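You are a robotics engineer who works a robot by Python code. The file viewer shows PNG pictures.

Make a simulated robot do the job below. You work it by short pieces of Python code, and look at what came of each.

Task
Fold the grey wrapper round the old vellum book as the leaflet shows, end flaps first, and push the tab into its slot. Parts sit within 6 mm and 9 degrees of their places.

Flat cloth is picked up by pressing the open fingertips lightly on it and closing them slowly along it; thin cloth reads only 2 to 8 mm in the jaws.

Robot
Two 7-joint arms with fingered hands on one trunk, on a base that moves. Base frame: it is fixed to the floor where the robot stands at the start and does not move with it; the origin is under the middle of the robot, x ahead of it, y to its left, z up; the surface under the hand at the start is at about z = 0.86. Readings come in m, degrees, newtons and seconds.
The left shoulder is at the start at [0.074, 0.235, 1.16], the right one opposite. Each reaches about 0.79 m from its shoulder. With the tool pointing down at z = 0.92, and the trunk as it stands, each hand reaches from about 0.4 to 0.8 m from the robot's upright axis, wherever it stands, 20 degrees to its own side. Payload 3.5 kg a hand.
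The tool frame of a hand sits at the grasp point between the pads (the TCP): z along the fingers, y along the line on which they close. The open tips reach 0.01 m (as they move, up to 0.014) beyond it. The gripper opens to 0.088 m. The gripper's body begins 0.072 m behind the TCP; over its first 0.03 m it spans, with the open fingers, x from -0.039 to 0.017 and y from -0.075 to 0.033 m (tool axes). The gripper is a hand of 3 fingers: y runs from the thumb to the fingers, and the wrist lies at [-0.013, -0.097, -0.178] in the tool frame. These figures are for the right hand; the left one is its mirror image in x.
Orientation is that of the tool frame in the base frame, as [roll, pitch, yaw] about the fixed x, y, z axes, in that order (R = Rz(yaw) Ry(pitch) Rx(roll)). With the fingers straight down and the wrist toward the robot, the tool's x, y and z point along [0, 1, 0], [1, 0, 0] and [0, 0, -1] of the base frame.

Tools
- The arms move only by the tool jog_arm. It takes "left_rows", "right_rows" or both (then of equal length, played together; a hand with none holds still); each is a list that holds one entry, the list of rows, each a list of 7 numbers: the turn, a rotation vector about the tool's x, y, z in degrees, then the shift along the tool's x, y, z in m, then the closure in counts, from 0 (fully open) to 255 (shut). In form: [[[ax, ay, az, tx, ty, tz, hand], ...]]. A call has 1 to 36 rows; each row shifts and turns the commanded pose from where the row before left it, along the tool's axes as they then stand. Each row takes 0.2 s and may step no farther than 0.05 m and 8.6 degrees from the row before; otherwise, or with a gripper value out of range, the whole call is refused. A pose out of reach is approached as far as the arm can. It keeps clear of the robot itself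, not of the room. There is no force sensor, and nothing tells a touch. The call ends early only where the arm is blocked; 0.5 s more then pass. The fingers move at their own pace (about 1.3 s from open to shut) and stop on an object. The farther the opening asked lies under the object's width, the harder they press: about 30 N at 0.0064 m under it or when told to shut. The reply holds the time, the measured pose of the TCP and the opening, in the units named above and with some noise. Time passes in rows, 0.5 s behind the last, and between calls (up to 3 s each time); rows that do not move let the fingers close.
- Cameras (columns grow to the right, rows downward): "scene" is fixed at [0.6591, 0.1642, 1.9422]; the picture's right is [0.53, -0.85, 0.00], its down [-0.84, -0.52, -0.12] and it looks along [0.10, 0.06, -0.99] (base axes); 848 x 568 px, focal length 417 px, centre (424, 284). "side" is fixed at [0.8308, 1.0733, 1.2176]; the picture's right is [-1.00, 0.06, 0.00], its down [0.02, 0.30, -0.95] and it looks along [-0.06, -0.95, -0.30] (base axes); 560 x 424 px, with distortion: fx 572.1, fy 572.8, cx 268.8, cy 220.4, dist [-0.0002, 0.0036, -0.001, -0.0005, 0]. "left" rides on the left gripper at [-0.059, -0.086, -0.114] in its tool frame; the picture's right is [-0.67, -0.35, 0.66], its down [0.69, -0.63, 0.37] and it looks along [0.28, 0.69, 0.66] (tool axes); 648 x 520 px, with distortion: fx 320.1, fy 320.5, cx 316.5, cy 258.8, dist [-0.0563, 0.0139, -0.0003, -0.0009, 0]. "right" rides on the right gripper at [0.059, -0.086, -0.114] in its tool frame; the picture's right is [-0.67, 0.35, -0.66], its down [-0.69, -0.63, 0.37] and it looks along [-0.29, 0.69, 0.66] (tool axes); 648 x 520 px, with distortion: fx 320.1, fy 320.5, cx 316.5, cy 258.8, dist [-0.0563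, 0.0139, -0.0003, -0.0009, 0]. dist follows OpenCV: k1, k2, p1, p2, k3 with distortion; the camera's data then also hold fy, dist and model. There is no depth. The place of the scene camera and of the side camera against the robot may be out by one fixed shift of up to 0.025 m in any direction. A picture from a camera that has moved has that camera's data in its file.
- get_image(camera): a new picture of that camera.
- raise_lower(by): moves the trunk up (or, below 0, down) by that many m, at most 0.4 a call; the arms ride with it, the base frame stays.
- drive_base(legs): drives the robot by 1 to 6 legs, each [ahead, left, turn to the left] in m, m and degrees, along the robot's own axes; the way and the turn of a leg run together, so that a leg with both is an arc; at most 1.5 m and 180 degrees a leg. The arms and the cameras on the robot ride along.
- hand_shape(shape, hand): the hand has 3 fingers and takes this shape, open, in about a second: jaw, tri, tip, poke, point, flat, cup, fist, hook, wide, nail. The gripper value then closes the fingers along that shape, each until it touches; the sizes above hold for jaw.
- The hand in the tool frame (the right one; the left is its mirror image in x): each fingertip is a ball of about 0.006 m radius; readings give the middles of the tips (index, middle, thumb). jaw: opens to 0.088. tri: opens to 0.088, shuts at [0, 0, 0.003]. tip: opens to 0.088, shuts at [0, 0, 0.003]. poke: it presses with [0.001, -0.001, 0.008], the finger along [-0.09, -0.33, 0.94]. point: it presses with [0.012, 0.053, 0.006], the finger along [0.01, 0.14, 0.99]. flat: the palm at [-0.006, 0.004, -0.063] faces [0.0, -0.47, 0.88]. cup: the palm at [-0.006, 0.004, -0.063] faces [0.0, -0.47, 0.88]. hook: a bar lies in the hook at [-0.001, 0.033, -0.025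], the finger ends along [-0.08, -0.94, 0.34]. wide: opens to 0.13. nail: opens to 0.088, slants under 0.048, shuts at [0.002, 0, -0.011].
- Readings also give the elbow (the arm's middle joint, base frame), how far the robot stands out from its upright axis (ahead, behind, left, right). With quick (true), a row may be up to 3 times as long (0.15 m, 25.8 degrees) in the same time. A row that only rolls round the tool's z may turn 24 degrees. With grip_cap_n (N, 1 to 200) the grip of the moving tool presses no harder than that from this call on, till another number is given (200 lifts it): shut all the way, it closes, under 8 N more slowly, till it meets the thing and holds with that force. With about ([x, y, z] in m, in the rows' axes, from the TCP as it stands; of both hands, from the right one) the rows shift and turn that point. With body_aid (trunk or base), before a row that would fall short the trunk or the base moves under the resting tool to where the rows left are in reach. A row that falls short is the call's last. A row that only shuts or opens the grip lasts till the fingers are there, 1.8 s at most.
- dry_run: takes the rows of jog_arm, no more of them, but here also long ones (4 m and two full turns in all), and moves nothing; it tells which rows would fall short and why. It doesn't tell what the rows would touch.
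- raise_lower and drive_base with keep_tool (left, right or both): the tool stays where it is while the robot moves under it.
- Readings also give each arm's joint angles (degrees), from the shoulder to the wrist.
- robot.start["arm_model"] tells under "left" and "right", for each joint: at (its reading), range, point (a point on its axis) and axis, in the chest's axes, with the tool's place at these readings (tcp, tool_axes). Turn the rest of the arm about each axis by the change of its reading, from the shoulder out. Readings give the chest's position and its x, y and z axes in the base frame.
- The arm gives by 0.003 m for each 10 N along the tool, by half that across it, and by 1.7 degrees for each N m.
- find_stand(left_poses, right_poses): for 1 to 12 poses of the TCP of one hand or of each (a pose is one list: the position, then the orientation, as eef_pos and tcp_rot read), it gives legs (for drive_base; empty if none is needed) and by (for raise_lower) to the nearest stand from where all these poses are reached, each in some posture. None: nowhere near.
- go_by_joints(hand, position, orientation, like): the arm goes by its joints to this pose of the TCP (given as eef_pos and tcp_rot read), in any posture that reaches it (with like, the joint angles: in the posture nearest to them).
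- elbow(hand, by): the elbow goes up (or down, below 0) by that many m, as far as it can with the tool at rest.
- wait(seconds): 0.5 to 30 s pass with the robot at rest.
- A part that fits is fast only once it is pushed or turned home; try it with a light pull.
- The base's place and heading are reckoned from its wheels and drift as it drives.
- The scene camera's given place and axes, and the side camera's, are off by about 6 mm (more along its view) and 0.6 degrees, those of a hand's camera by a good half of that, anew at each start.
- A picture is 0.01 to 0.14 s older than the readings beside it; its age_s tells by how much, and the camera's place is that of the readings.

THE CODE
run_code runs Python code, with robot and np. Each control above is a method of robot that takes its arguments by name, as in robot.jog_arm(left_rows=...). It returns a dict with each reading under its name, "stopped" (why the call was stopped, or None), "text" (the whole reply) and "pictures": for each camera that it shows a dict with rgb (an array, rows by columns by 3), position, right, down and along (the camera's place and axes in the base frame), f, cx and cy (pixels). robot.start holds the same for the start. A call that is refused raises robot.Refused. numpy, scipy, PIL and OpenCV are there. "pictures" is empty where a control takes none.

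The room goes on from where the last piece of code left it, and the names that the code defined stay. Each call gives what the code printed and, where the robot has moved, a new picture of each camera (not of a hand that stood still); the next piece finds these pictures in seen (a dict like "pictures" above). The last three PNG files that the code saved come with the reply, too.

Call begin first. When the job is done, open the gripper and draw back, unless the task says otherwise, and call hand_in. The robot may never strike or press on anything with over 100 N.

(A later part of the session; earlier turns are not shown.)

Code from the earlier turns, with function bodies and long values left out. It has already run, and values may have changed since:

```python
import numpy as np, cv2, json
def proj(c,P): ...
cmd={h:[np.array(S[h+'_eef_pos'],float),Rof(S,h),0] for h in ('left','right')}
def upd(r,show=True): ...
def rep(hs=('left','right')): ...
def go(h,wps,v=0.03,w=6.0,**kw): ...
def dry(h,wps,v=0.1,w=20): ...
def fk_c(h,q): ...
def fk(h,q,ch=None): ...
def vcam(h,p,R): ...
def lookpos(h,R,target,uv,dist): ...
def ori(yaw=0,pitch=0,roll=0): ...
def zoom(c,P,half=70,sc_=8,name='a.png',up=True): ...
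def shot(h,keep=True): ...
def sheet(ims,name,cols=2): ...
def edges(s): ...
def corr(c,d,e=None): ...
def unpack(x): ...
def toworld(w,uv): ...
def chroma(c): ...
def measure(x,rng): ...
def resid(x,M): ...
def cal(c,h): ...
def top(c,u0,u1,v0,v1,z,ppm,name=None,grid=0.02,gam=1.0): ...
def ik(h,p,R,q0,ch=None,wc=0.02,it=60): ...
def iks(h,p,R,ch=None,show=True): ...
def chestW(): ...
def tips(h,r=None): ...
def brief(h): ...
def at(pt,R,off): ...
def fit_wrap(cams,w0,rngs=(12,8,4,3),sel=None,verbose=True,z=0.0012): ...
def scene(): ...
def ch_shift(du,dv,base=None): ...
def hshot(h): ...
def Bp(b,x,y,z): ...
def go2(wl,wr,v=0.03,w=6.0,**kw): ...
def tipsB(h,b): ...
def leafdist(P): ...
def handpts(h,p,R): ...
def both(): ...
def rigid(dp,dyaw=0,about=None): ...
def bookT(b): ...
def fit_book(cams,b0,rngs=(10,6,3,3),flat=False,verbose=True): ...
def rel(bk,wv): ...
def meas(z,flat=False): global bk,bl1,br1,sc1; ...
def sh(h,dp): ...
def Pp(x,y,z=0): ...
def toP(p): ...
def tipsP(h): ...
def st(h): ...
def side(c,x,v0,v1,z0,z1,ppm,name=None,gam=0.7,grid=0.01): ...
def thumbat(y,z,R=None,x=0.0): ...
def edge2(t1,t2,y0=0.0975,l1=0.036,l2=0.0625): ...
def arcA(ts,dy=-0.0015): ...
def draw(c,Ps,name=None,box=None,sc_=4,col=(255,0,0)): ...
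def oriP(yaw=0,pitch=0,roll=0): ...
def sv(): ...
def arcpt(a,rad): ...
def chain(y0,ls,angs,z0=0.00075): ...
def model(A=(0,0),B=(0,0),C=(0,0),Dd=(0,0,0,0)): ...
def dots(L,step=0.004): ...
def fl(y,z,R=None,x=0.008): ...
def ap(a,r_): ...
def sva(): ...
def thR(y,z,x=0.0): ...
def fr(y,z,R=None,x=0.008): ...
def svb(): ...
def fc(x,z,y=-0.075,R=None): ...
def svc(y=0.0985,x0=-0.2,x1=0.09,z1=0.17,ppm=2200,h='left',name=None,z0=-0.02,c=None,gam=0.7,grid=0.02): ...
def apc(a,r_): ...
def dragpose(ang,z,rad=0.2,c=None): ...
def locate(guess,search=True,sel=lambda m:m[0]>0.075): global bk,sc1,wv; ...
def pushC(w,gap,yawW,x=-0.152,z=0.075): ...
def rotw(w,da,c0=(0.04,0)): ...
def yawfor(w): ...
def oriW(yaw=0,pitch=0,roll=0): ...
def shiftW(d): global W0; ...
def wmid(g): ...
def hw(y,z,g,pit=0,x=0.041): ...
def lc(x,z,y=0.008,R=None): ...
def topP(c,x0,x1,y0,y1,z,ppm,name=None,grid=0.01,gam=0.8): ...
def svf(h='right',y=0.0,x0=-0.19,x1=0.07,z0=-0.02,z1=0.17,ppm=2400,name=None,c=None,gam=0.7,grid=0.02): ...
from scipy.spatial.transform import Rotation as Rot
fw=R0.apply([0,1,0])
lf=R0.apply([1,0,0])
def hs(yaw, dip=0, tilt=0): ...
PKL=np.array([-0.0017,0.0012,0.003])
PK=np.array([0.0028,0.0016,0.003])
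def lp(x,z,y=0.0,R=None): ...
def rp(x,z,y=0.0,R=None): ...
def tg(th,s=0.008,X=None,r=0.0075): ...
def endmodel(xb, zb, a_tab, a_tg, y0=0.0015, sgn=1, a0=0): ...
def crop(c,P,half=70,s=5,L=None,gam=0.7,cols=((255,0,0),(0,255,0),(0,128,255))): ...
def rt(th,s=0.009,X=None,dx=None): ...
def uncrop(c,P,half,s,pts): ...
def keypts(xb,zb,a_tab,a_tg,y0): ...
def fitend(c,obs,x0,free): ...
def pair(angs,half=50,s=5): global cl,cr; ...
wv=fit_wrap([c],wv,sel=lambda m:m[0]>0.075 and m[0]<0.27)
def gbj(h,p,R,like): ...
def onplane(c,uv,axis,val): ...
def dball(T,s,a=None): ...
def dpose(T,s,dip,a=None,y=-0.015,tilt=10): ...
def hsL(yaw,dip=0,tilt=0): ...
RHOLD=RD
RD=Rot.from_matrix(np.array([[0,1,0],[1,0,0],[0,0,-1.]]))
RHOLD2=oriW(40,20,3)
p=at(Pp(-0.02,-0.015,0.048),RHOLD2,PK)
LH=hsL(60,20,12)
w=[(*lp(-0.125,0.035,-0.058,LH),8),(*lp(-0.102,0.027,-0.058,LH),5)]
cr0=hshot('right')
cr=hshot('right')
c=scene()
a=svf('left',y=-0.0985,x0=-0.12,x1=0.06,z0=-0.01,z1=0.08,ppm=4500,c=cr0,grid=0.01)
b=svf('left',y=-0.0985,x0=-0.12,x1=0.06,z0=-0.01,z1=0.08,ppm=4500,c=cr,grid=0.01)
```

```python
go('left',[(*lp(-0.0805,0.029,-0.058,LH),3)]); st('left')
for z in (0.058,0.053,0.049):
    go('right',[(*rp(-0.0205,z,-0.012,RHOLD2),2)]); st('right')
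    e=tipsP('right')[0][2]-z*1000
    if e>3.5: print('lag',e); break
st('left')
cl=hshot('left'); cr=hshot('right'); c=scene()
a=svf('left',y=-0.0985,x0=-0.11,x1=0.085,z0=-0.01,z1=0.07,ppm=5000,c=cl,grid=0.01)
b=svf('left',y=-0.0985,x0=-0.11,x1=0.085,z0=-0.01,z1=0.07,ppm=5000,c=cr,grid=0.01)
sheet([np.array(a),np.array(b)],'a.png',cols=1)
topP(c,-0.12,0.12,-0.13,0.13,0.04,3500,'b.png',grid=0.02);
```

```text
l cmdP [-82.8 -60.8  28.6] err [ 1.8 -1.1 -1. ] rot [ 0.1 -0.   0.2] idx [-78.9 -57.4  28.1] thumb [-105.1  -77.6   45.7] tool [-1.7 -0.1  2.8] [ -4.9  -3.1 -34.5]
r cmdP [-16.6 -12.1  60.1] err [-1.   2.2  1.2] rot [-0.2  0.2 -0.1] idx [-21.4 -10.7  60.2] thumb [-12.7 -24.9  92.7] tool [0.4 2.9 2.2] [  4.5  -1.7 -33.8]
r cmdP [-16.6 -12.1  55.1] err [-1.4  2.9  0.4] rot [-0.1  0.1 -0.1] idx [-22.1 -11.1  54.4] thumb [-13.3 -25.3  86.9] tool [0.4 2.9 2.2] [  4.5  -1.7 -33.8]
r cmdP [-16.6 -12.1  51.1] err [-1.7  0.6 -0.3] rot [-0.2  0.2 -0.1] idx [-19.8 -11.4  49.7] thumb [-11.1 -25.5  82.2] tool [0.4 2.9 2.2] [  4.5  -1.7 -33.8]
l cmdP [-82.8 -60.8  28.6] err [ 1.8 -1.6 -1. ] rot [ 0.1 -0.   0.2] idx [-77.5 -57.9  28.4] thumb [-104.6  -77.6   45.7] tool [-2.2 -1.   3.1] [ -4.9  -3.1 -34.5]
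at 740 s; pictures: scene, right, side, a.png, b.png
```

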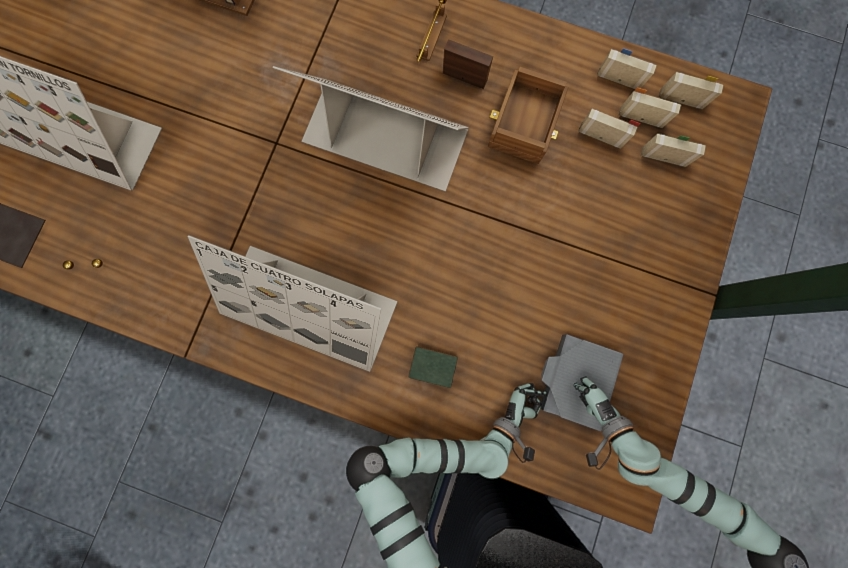

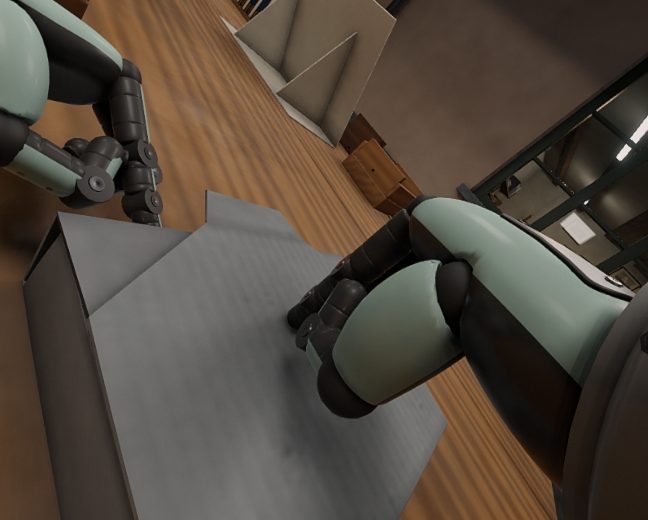

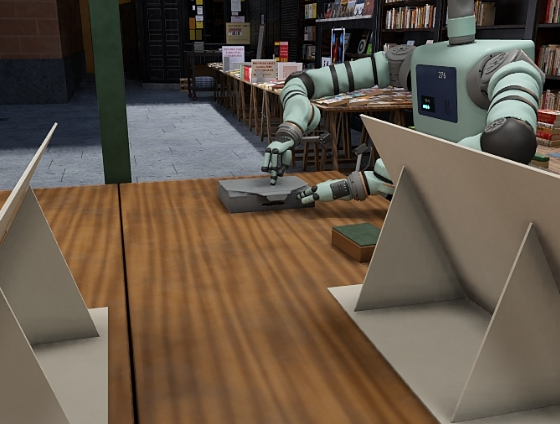

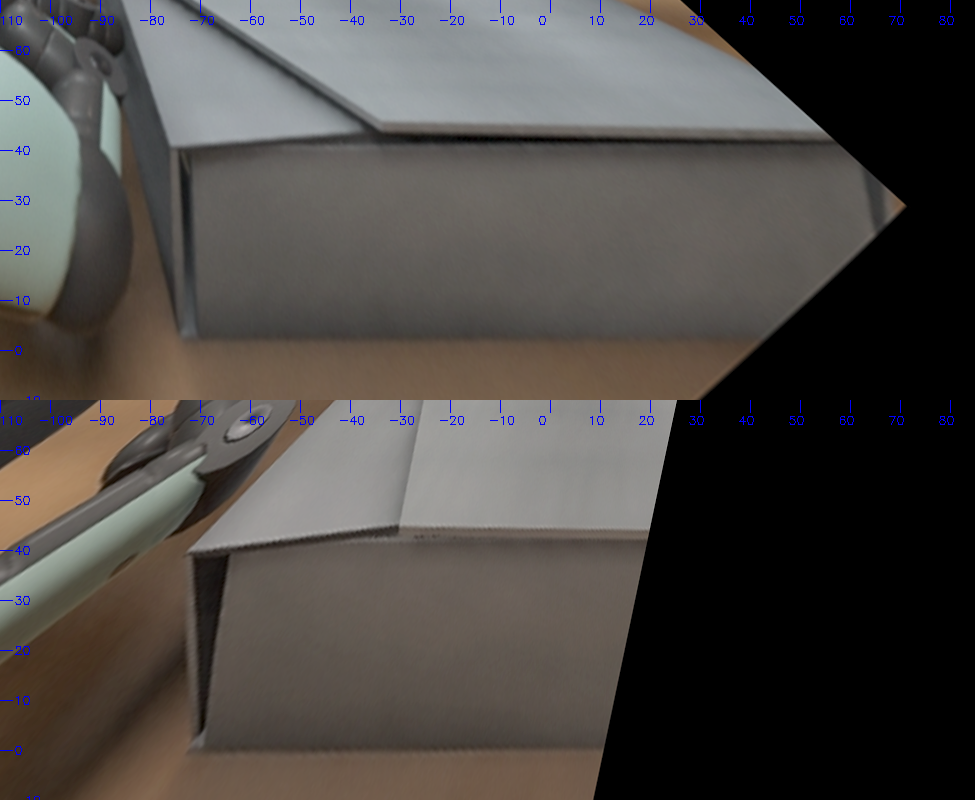

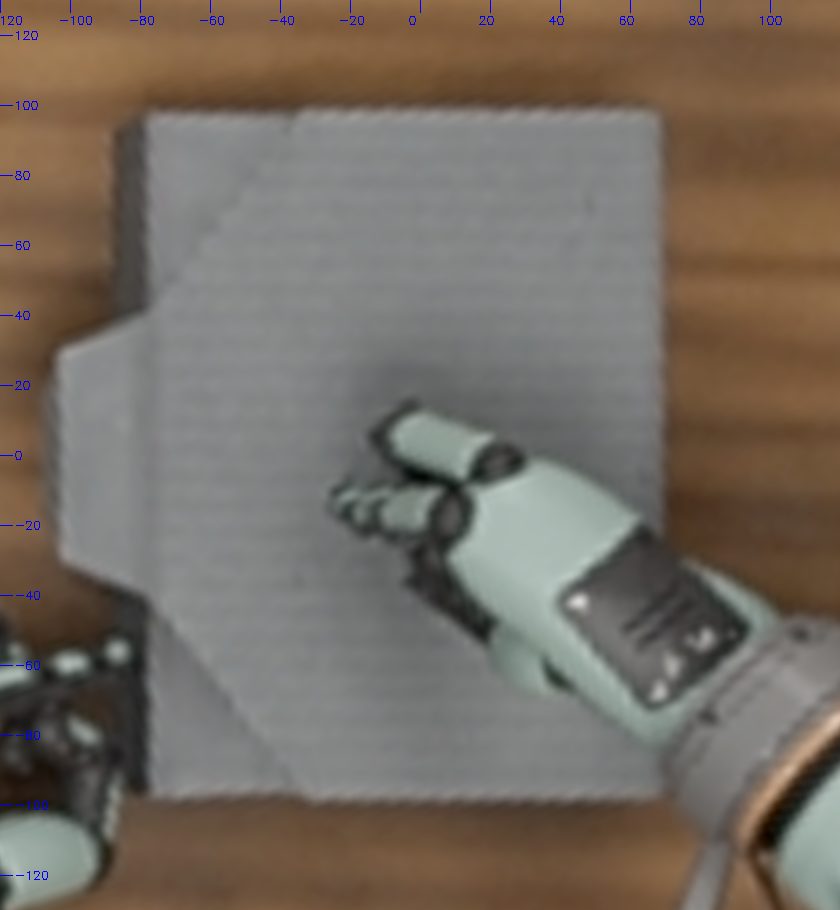

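```python
w=[(*lp(-0.090,0.031,-0.058,LH),3),(*lp(-0.112,0.045,-0.058,LH),4),(*lp(-0.112,0.064,-0.035,LH),4),(*lp(-0.0955,0.062,-0.002,LH),6)]
print(dry('left',w)); go('left',w); st('left'); st('right')
cl0=hshot('left')
def tabball(th,s=0.019,H=(-0.0755,0.0412)):
    t=np.radians(th); return (H[0]-s*np.cos(t)-0.007*np.sin(t), H[1]-s*np.sin(t)+0.007*np.cos(t))
w=[(*lp(*tabball(th),-0.002,LH),3) for th in (0,17,34,48)]
print(dry('left',w)); go('left',w); st('left'); st('right')
cl=hshot('left'); cr=hshot('right')
def tabL(th,phi=90,H=(-0.0745,0.0412),y0=0.0):
    return endmodel(H[0],H[1],180+th,phi,y0)
def slotL(x=-0.0728):
    return [np.array([Pp(x,y,z) for y,z in ((-0.026,0.01245),(0.026,0.01245),(0.026,0.01825),(-0.026,0.01825),(-0.026,0.01245))]),np.array([Pp(x,y,z) for y,z in ((0.0985,0),(-0.0985,0),(-0.0985,0.0395),(0.0985,0.0395))])]
PS=Pp(-0.08,-0.01,0.025)
sheet([crop(cl0,PS,L=[tabL(3,H=(-0.0745,0.0435)),slotL()],half=90,s=4),crop(cl,PS,L=[tabL(48),slotL()],half=90,s=4)],'a.png',cols=2)
```

```text
every row is in reach
left fingertips at the last pose, as now bent (base frame): [[0.755, -0.134, 0.922], [0.724, -0.107, 0.929], [0.73, -0.114, 0.939]]
l cmdP [-97.8  -4.8  61.6] err [ 1.8 -1.2  0.2] rot [ 0.1 -0.   0.2] idx [-92.9  -1.9  62.6] thumb [-120.   -21.6   79.9] tool [-2.2 -1.   3.1] [ -4.9  -3.1 -34.5]
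r cmdP [-16.6 -12.1  51.1] err [-1.5  0.2 -0. ] rot [-0.2  0.2 -0.1] idx [-21.1 -11.4  49.3] thumb [-10.6 -25.3  82.5] tool [1.8 3.5 3.3] [  4.5  -1.7 -33.8]
every row is in reach
left fingertips at the last pose, as now bent (base frame): [[0.756, -0.136, 0.892], [0.724, -0.109, 0.899], [0.731, -0.116, 0.909]]
l cmdP [-95.7  -4.8  31.4] err [ 2.8 -0.9 -0.3] rot [ 0.4 -0.   0.4] idx [-90.8  -3.4  32. ] thumb [-118.1  -20.7   49.3] tool [-1.9 -3.2  2. ] [ -4.9  -3.1 -34.5]
r cmdP [-16.6 -12.1  51.1] err [-1.4  0.4 -0.2] rot [-0.2  0.2 -0.1] idx [-19.9 -12.8  48.7] thumb [-10.8 -25.3  82.3] tool [1.7 1.5 3. ] [  4.5  -1.7 -33.8]
at 747 s; pictures: scene, left, side, a.png
```

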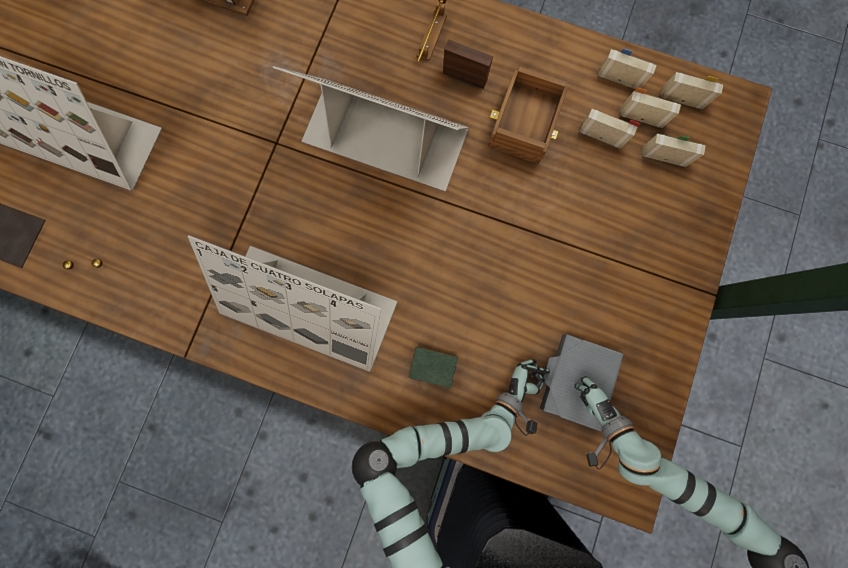

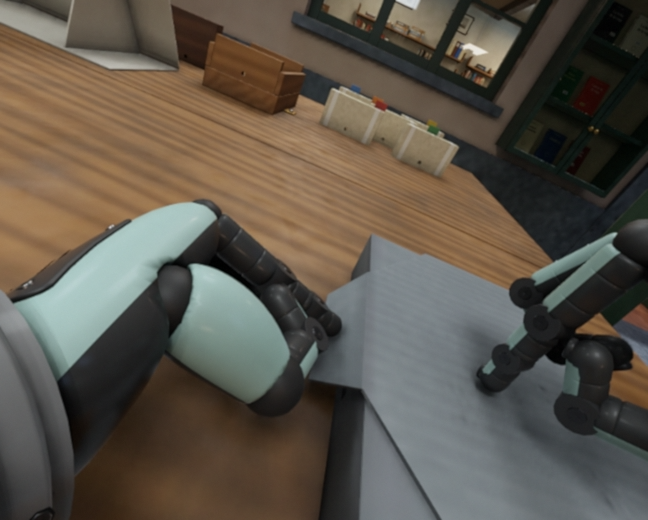

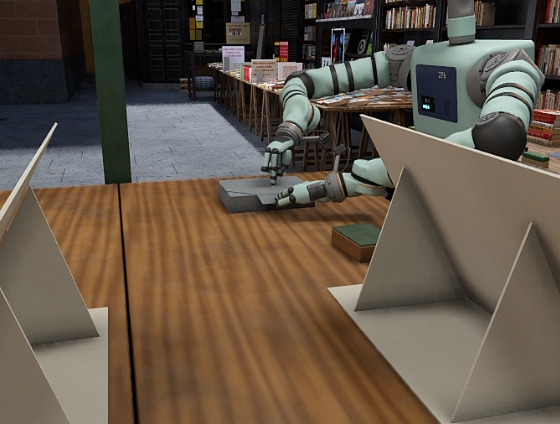

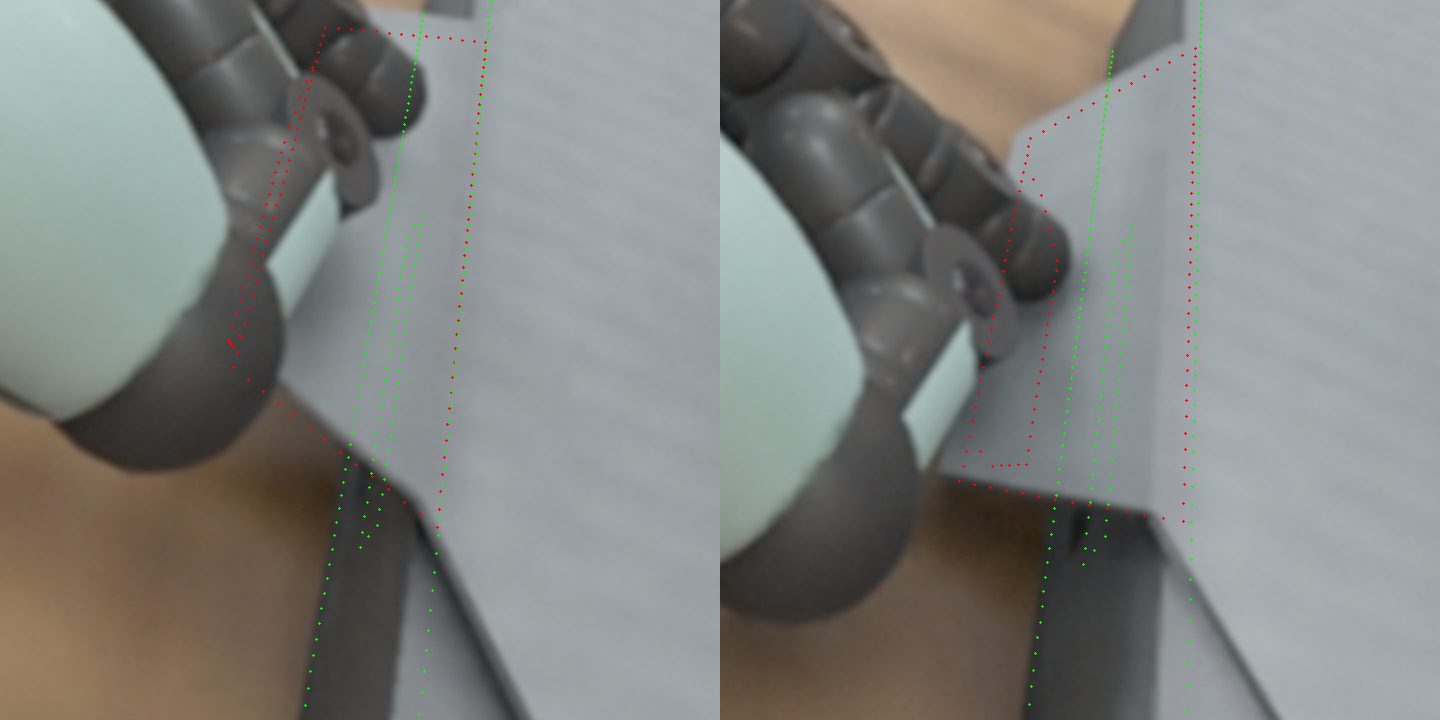

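```python
go('left',[(*lp(-0.0975,0.0285,-0.002,LH),3)]); st('left')
cl0=hshot('left')
go('left',[(*lp(-0.0935,0.0290,-0.002,LH),3)]); st('left')
cl1=hshot('left')
go('left',[(*lp(-0.0900,0.0280,-0.002,LH),3)]); st('left'); st('right')
cl=hshot('left'); cr=hshot('right')
Hh=(-0.0775,0.042)
sheet([crop(c_,PS,L=[tabL(t_,H=Hh),slotL(-0.0745)],half=80,s=4) for c_,t_ in ((cl0,50),(cl1,62),(cl,74))],'a.png',cols=3)
```

```text
l cmdP [-99.8  -4.8  28.1] err [ 1.8 -1.3 -1. ] rot [ 0.4 -0.1  0.2] idx [-95.   -1.2  27.8] thumb [-121.8  -21.6   45.3] tool [-2.2 -0.3  3.2] [ -4.9  -3.1 -34.5]
l cmdP [-95.8  -4.8  28.6] err [ 1.9 -1.2 -2.5] rot [0.3 0.  0.4] idx [-93.2   0.7  26.2] thumb [-117.9  -21.6   44.3] tool [-1.3  2.3  2.8] [ -4.9  -3.1 -34.5]
l cmdP [-92.3  -4.8  27.6] err [ 3.6 -1.5  0.7] rot [0.1 0.  0.2] idx [-88.1  -0.2  28.6] thumb [-114.2  -19.8   46.4] tool [-1.4 -0.6  2.4] [ -4.9  -3.1 -34.5]
r cmdP [-16.6 -12.1  51.1] err [-1.4  0.4 -0.3] rot [-0.3  0.2 -0.2] idx [-19.9 -12.8  48.6] thumb [-10.9 -25.3  82.2] tool [1.7 1.5 3. ] [  4.5  -1.7 -33.8]
at 750 s; pictures: scene, left, side, a.png
```

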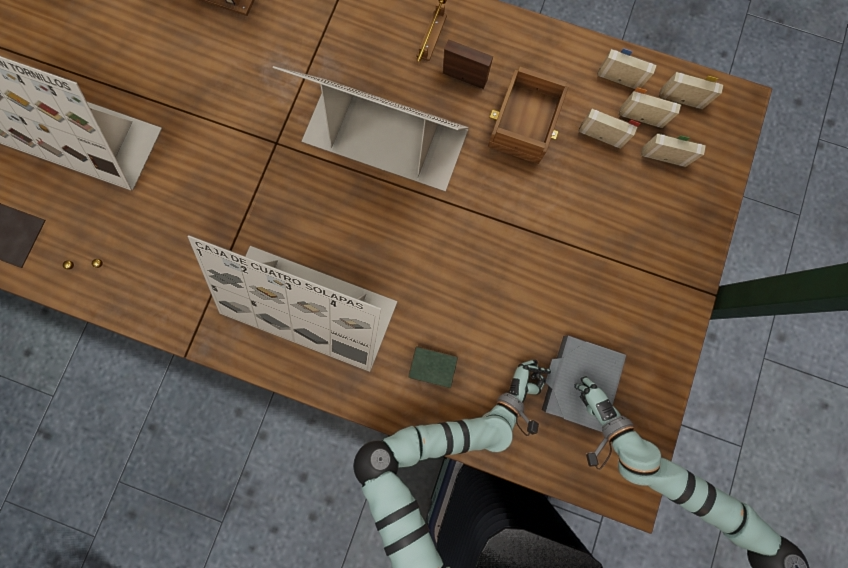

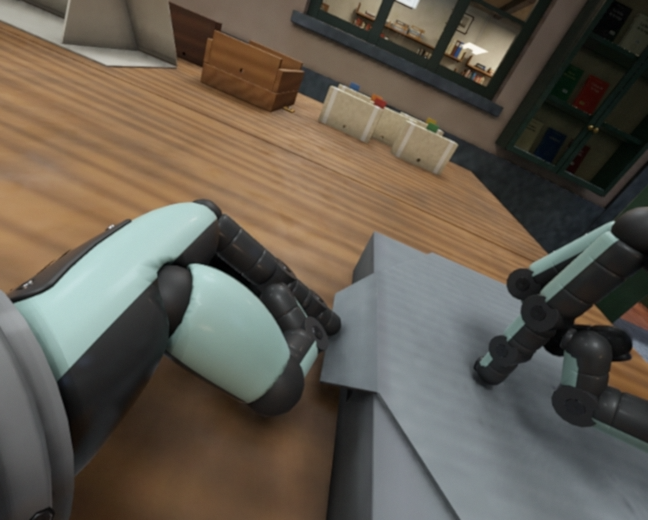

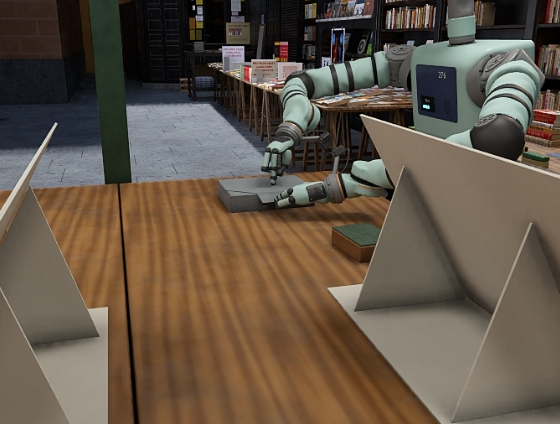

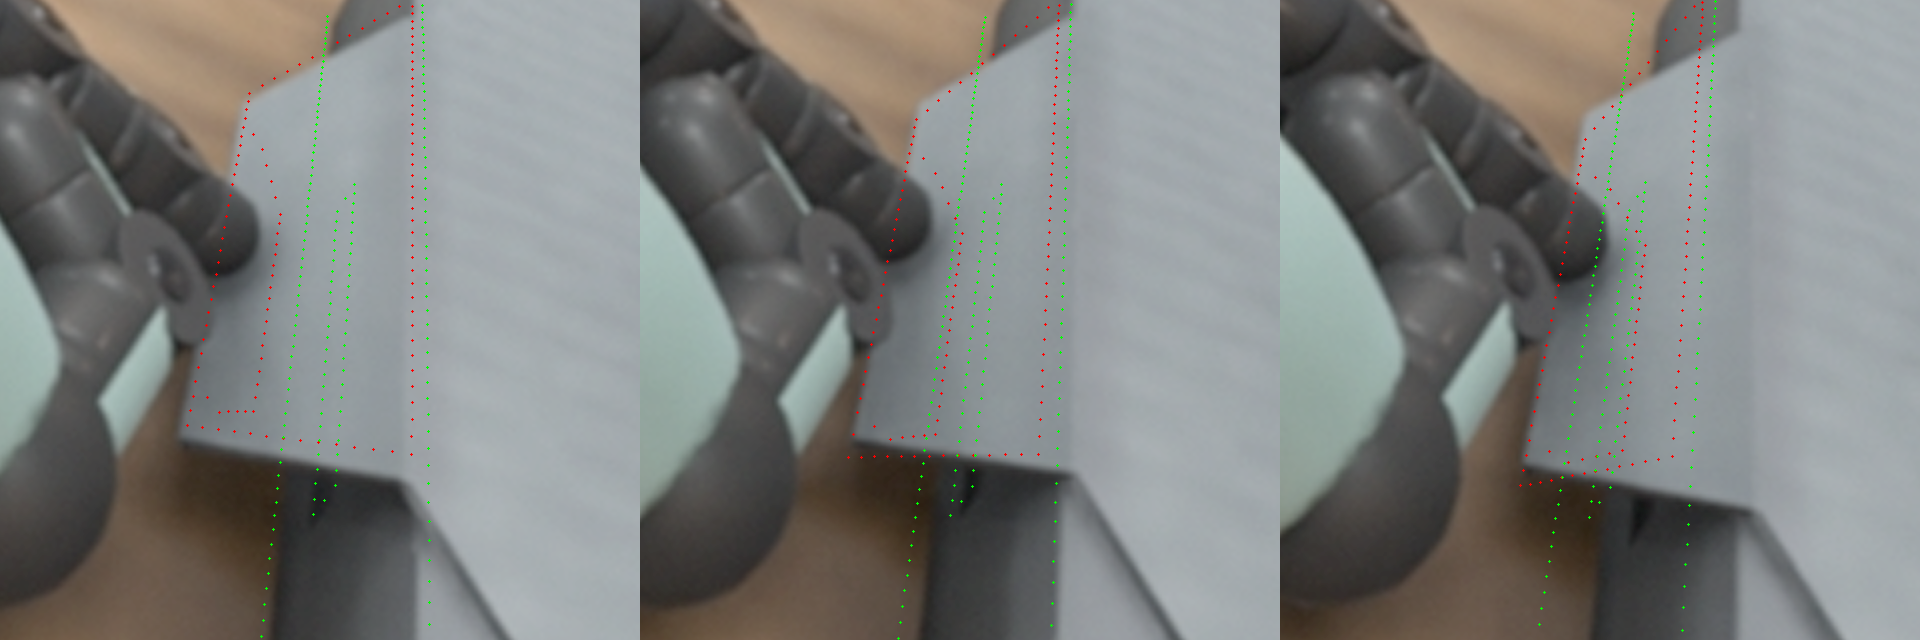

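```python
w=[(*lp(-0.094,0.036,-0.002,LH),3),(*lp(-0.092,0.048,-0.002,LH),3),(*lp(-0.078,0.057,-0.002,LH),3),(*lp(-0.058,0.057,0.0,LH),4),(*lp(-0.057,0.047,0.0,LH),3)]
print(dry('left',w)); go('left',w); st('left'); st('right')
w=[(*rp(-0.0205,0.075,-0.012,RHOLD2),4),(*rp(0.03,0.125,0.0,oriW(60,12,0)),8)]
print(dry('right',w)); go('right',w)
upd(robot.hand_shape(shape='jaw',hand='right'),False); cmd['right'][2]=0
st('left'); st('right')
c=scene(); cl=hshot('left')
topP(c,-0.12,0.12,-0.13,0.13,0.041,3500,'b.png',grid=0.02);
for yaw in (70,80,90):
    R=oriW(yaw,10,0); iks('right',Pp(0.035,0,0.043),R)
```

```text
every row is in reach
left fingertips at the last pose, as now bent (base frame): [[0.765, -0.172, 0.907], [0.734, -0.144, 0.914], [0.741, -0.151, 0.924]]
l cmdP [-59.3  -2.8  46.6] err [ 1.9 -1.8  1.7] rot [ 0.3 -0.1  0.2] idx [-54.3   2.4  48.8] thumb [-80.8 -19.5  66.5] tool [-2.2  1.1  3.8] [ -4.9  -3.1 -34.5]
r cmdP [-16.6 -12.1  51.1] err [-1.8 -1.2  0.2] rot [-0.1  0.3 -0.1] idx [-16.4 -15.6  48.7] thumb [ -9.  -26.6  83.4] tool [ 1.8 -1.6  2.3] [  5.   -2.4 -34.7]
every row is in reach
right fingertips at the last pose, as now bent (base frame): [[0.782, -0.258, 0.986], [0.787, -0.27, 1.026], [0.776, -0.265, 1.022]]
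l cmdP [-59.3  -2.8  46.6] err [ 2.1 -1.9  1.6] rot [ 0.3 -0.1  0.2] idx [-54.3   1.7  47.8] thumb [-80.8 -19.3  66.4] tool [-1.2  0.4  3.7] [ -4.9  -3.1 -34.5]
r cmdP [ 33.3   1.3 127.6] err [-1.6  0.1  1.1] rot [ 0.  -0.1  0. ] idx [ -8.6  18.3 134.2] thumb [ 72.1 -23.7 116.5] tool [ 4.8 45.6  4.1] [  0.9 -47.    2.4]
   right [ 65.  31. -46.  81.  95. -66.  -4.] margin 54 elbow [-0.3425 -0.4999  0.1625] wrist [-0.1453 -0.2947  0.2012]
   right [ 110.   37. -121.   82.   -2.   17.  100.] margin 26 elbow [-0.3096 -0.4623  0.3669] wrist [-0.1452 -0.2948  0.2013]
   right [ 64.  26. -39.  74. 103. -77. -17.] margin 49 elbow [-0.3418 -0.4785  0.1524] wrist [-0.1234 -0.2984  0.2012]
   right [ 101.   38. -108.   75.  -28.   32.  103.] margin 39 elbow [-0.3068 -0.4775  0.3309] wrist [-0.1234 -0.2984  0.2013]
   right [ 95.  36. -97.  67. -42.  48.  95.] margin 50 elbow [-0.3048 -0.4759  0.2987] wrist [-0.1013 -0.2982  0.2013]
   right [ 65.  21. -33.  66. 110. -89. -27.] margin 44 elbow [-0.3378 -0.4534  0.1512] wrist [-0.1013 -0.2982  0.2012]
at 758 s; pictures: scene, right, left, side, b.png
```

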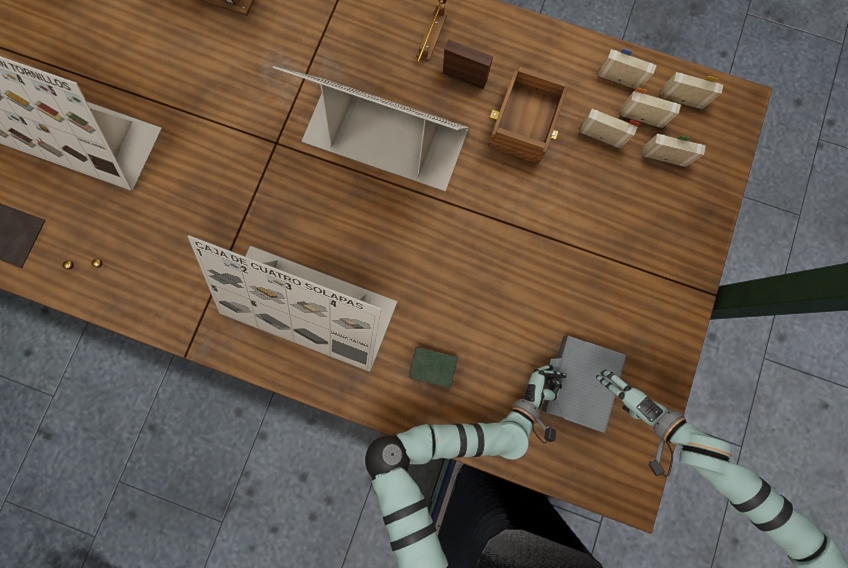

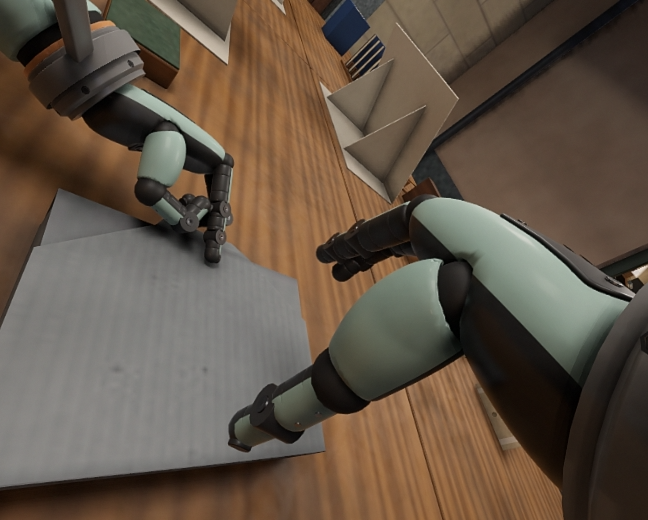

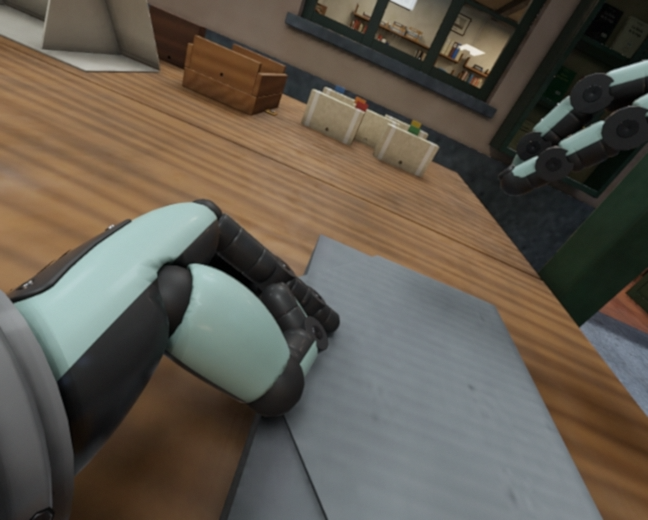

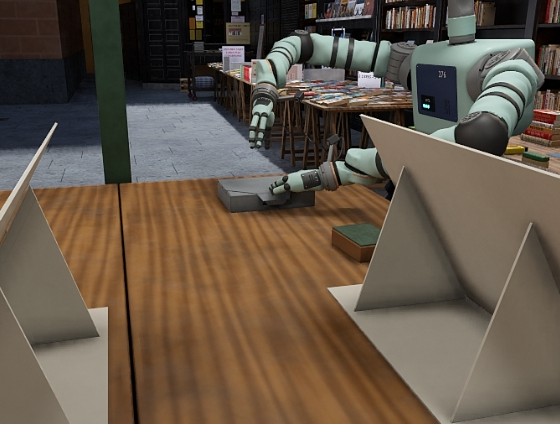

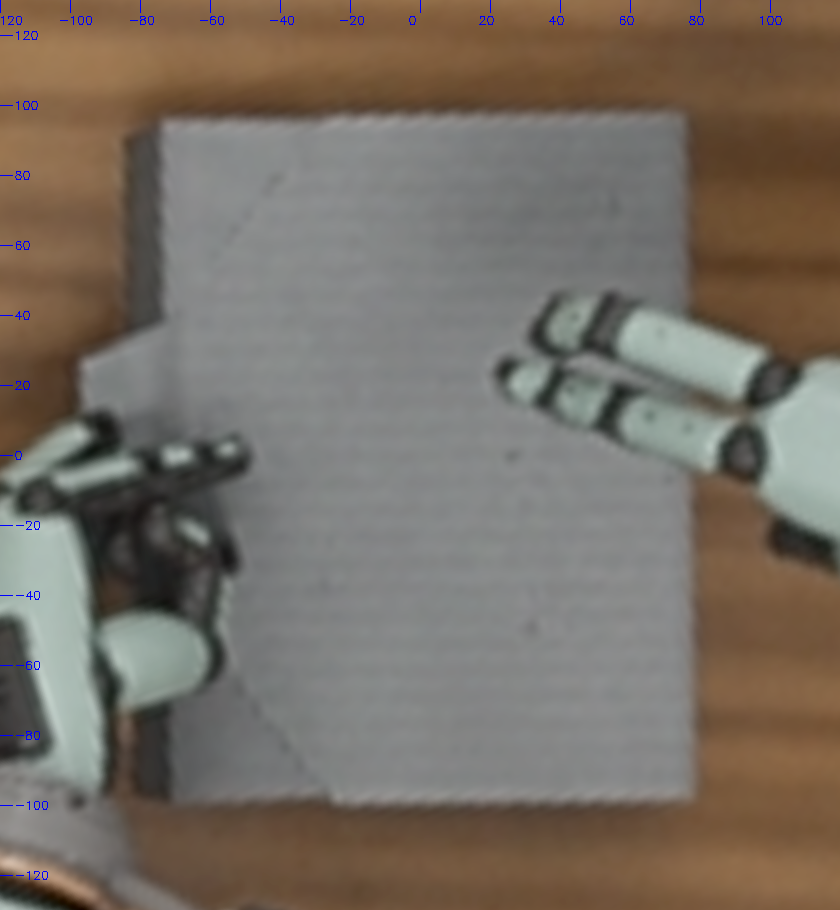

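```python
wv=np.array(wv,float); wv[0]-=0.001; wv[1]-=0.0045; wv[2]+=0.8
LH=hsL(60,20,12)
RJ=oriW(85,10,0)
TH=np.array([0.0009,-0.048,0.002])
def rj(x,z,y=0.0,R=None,g=0):
    R=R or RJ
    return (at(Pp(x,y,z),R,TH),R,g)
w=[(*rj(0.090,0.085,-0.004),10),(*rj(0.088,0.045,-0.004),6)]
print(dry('right',w)); go('right',w); st('right'); print(tipsP('right')); rep(('right',))
```

```text
every row is in reach
right fingertips at the last pose, as now bent (base frame): [[0.774, -0.223, 0.922], [0.788, -0.219, 0.921], [0.793, -0.318, 0.907]]
r cmdP [41.3  1.  55.3] err [-1.   0.6 -0. ] rot [-0.  -0.1  0. ] idx [-8.7 -0.1 60.8] thumb [89.5 -4.  45.6] tool [ 4.4 49.4  3.1] [ -0.2 -49.9   1.1]
[[-8.7 -0.1 60.8]
 [-8.8 13.6 59.8]
 [89.5 -4.  45.6]]
right p [ 0.7856 -0.2704  0.9153] rot [170.0, 0.1, -171.9] open 0.0875 err mm [-1.1  0.4 -0. ] deg 0.1 q [82.5, 39.8, -72.4, 74.2, 132.7, -55.6, -35.3] elb [0.661, -0.6349, 1.1116]
t 761.4 base [0.2432, -0.3912, 12.3] chest [0.2548, -0.3865, 1.1457] [0.966, 0.2125, -0.1474]
at 761 s; pictures: scene, right, side
```

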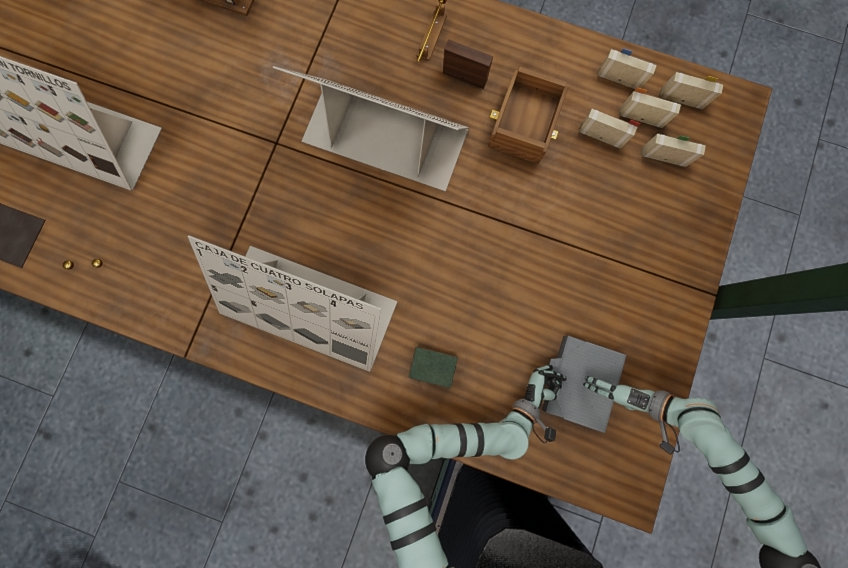

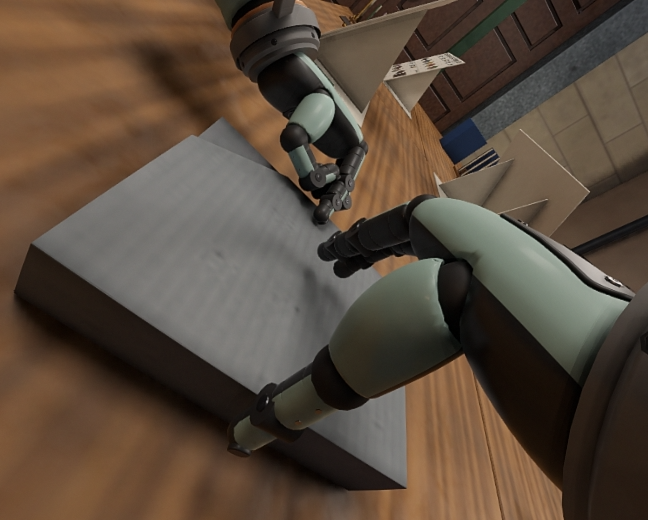

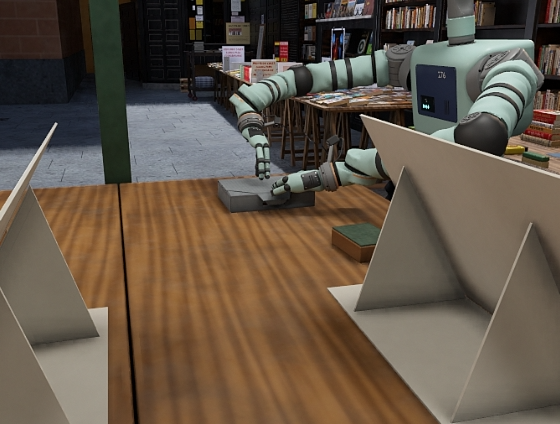

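```python
go('right',[(*rj(0.085,0.0350,-0.004),4)]); print(tipsP('right'))
w=[(*lp(-0.062,0.056,0.0,LH),3),(*lp(-0.085,0.060,0.0,LH),4),(*lp(-0.115,0.050,0.0,LH),5)]
go('left',w)
go('right',[(*rj(0.0775,0.0350,-0.004),4)]); print(tipsP('right'))
c=scene(); cl=hshot('left'); cr=hshot('right')
topP(c,-0.12,0.12,-0.13,0.13,0.041,3500,'b.png',grid=0.02);
PS=Pp(-0.08,-0.01,0.025)
sheet([crop(cl,PS,L=[tabL(30,H=(-0.0755,0.0435)),slotL(-0.0728)],half=100,s=4)],'a.png',cols=1)
```

```text
[[-12.7  -0.1  51.6]
 [-12.8  13.7  50.6]
 [ 85.5  -4.   36.5]]
[[-18.2   0.2  51.1]
 [-18.   13.8  51.9]
 [ 80.5  -3.4  35.8]]
at 767 s; pictures: scene, right, left, side, b.png, a.png
```

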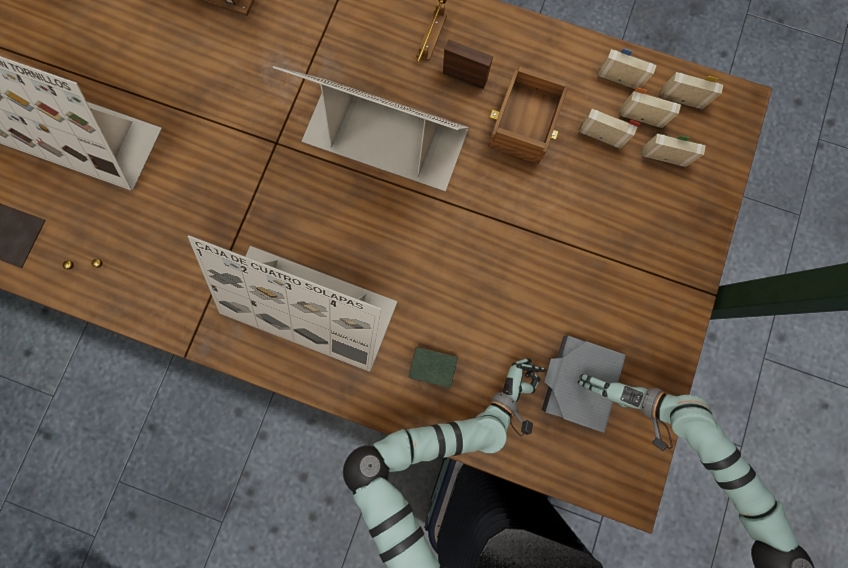

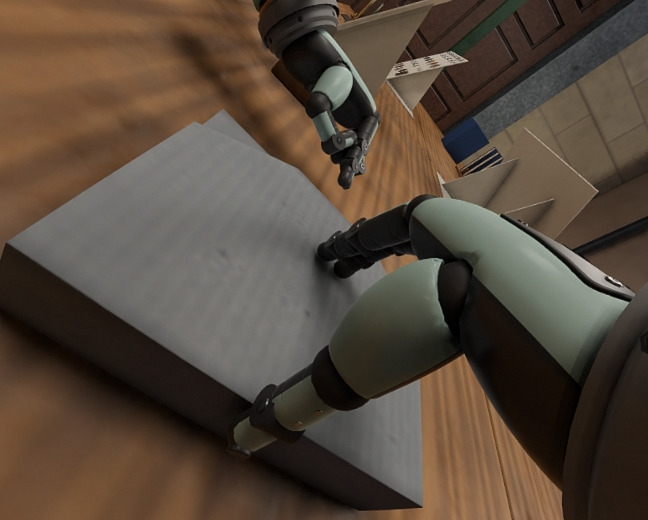

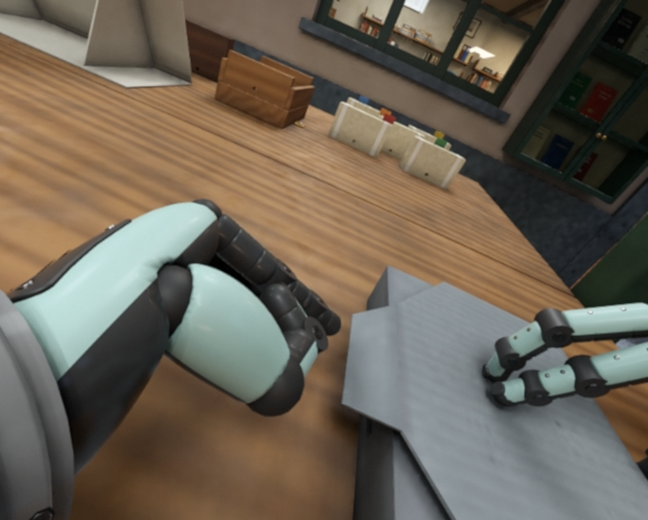

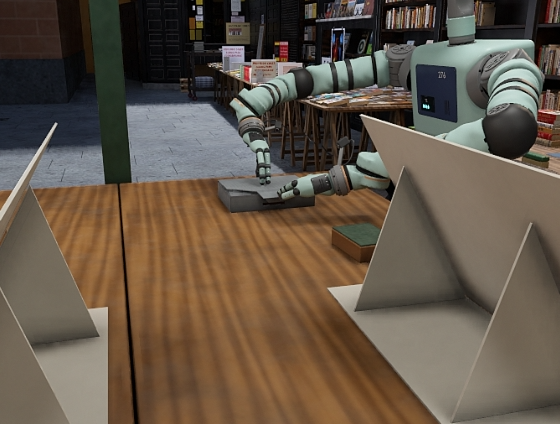

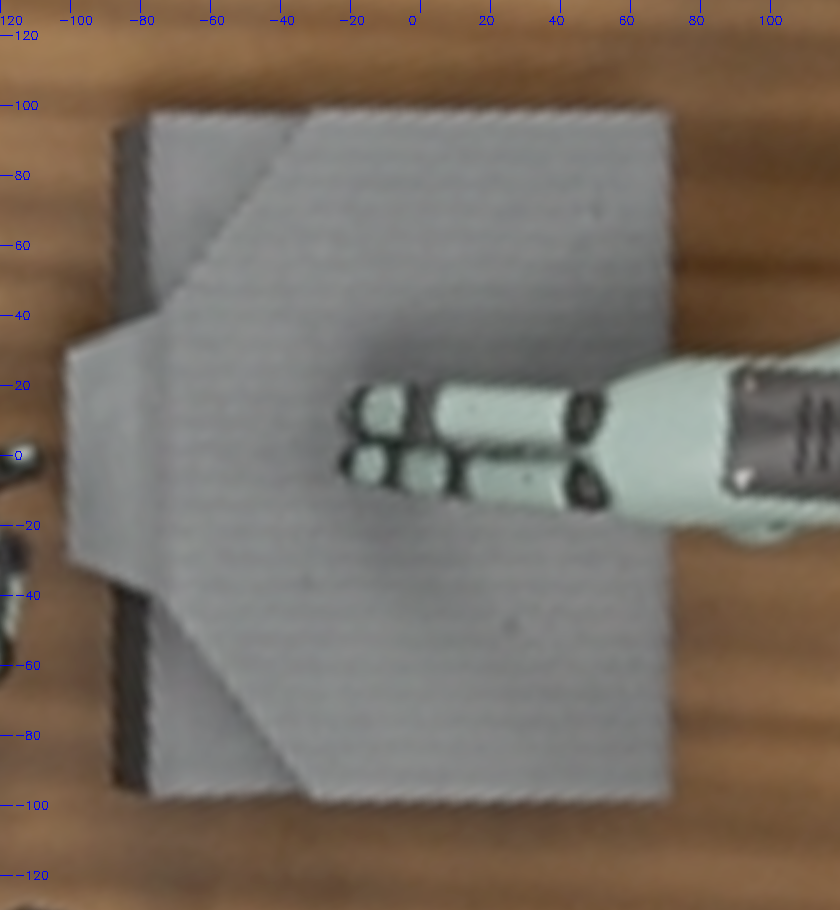

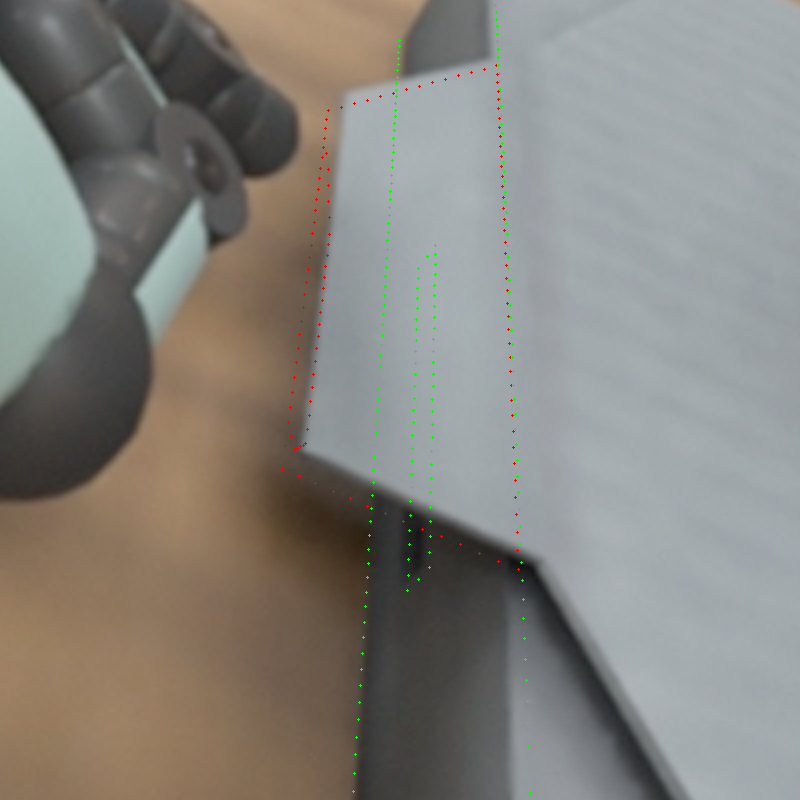

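```python
go('right',[(*rj(0.0748,0.0340,-0.004),3)]); print(tipsP('right'))
for a_ in ((-25,42,-8),(-25,38,-5),(-20,40,-10),(-30,40,0)):
    R=oriW(*a_); p=at(Pp(-0.086,0,0.024),R,PKL); fd=R.apply([0.09,-0.33,0.94])
    vc=vcam('left',p,R)
    print(a_,'finger',np.round([fd@fw,fd@lf,fd[2]],2),'wrist',np.round(toP(p+R.apply([0.013,-0.097,-0.178])),3),'cam',np.round(toP(p+R.apply([-0.059,-0.086,-0.114])),3),'thumbK',np.round(toP(p+R.apply([-0.005,-0.04,-0.045])),3),'px',np.round(np.array(proj(vc,np.array([Pp(-0.073,-0.02,0.015),Pp(-0.086,-0.024,0.018)]))).ravel()))
    iks('left',p,R)
rep(('left',))
```

```text
[[-20.8   0.9  50.5]
 [-20.7  14.4  51.3]
 [ 77.8  -2.4  35. ]]
(-25, 42, -8) finger [ 0.33 -0.19 -0.92] wrist [-0.19  -0.166  0.09 ] cam [-0.099 -0.152  0.06 ] thumbK [-0.111 -0.058  0.032] px [378. 320. 353. 337.]
   left [ 18.  21. -13. 110.  35. -39.  17.] margin 34 elbow [-0.5347  0.1535  0.005 ] wrist [-0.282   0.0465  0.0901]
   left [ 27.  43. -33. 111.   7. -32.  65.] margin 33 elbow [-0.4935  0.2399  0.0701] wrist [-0.282   0.0465  0.0901]
   left [ 67.  63. -89. 112. 131.  51. -67.] margin 32 elbow [-0.3948  0.2694  0.2319] wrist [-0.282   0.0464  0.0901]
(-25, 38, -5) finger [ 0.29 -0.13 -0.95] wrist [-0.186 -0.162  0.105] cam [-0.097 -0.15   0.067] thumbK [-0.11  -0.057  0.037] px [378. 319. 356. 337.]
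   left [ 20.  24. -15. 111.  34. -45.  23.] margin 33 elbow [-0.5215  0.1645  0.0131] wrist [-0.2781  0.0422  0.1045]
   left [ 31.  46. -37. 112.  12. -38.  65.] margin 32 elbow [-0.4773  0.2486  0.0879] wrist [-0.2781  0.0422  0.1045]
   left [ 75.  63. -97. 113. 137.  52. -70.] margin 27 elbow [-0.3816  0.2617  0.2583] wrist [-0.2782  0.0421  0.1045]
(-20, 40, -10) finger [ 0.31 -0.19 -0.93] wrist [-0.177 -0.171  0.096] cam [-0.087 -0.151  0.067] thumbK [-0.106 -0.059  0.035] px [377. 326. 351. 342.]
   left [ 18.  17. -12. 112.  28. -44.  25.] margin 32 elbow [-0.5373  0.1356 -0.0012] wrist [-0.2867  0.034   0.0958]
   left [ 28.  42. -35. 112.   5. -41.  73.] margin 32 elbow [-0.4894  0.2358  0.0689] wrist [-0.2867  0.034   0.0958]
   left [ 68.  62. -90. 113. 136.  57. -71.] margin 28 elbow [-0.3892  0.2643  0.2336] wrist [-0.2867  0.0339  0.0958]
(-30, 40, 0) finger [ 0.35 -0.09 -0.93] wrist [-0.195 -0.159  0.1  ] cam [-0.107 -0.152  0.058] thumbK [-0.114 -0.056  0.034] px [378. 311. 357. 330.]
   left [ 21.  29. -18. 110.  37. -38.  15.] margin 34 elbow [-0.5167  0.1872  0.0249] wrist [-0.2749  0.0511  0.0995]
   left [ 31.  47. -37. 110.  12. -31.  55.] margin 34 elbow [-0.4798  0.2523  0.0899] wrist [-0.2749  0.0512  0.0995]
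   left [ 73.  64. -95. 112. 132.  47. -70.] margin 32 elbow [-0.3871  0.2666  0.2529] wrist [-0.2749  0.0511  0.0994]
left p [ 0.7499 -0.1165  0.9105] rot [179.4, 66.6, 135.0] open 0.0002 err mm [2.8 0.7 0.9] deg 0.44 q [57.6, 67.3, -75.7, 116.6, 149.1, 52.8, -18.5] elb [0.3779, 0.123, 1.0794]
t 767.8 base [0.2432, -0.3912, 12.3] chest [0.2546, -0.3865, 1.1457] [0.966, 0.2125, -0.1472]
at 768 s; pictures: scene, side
```

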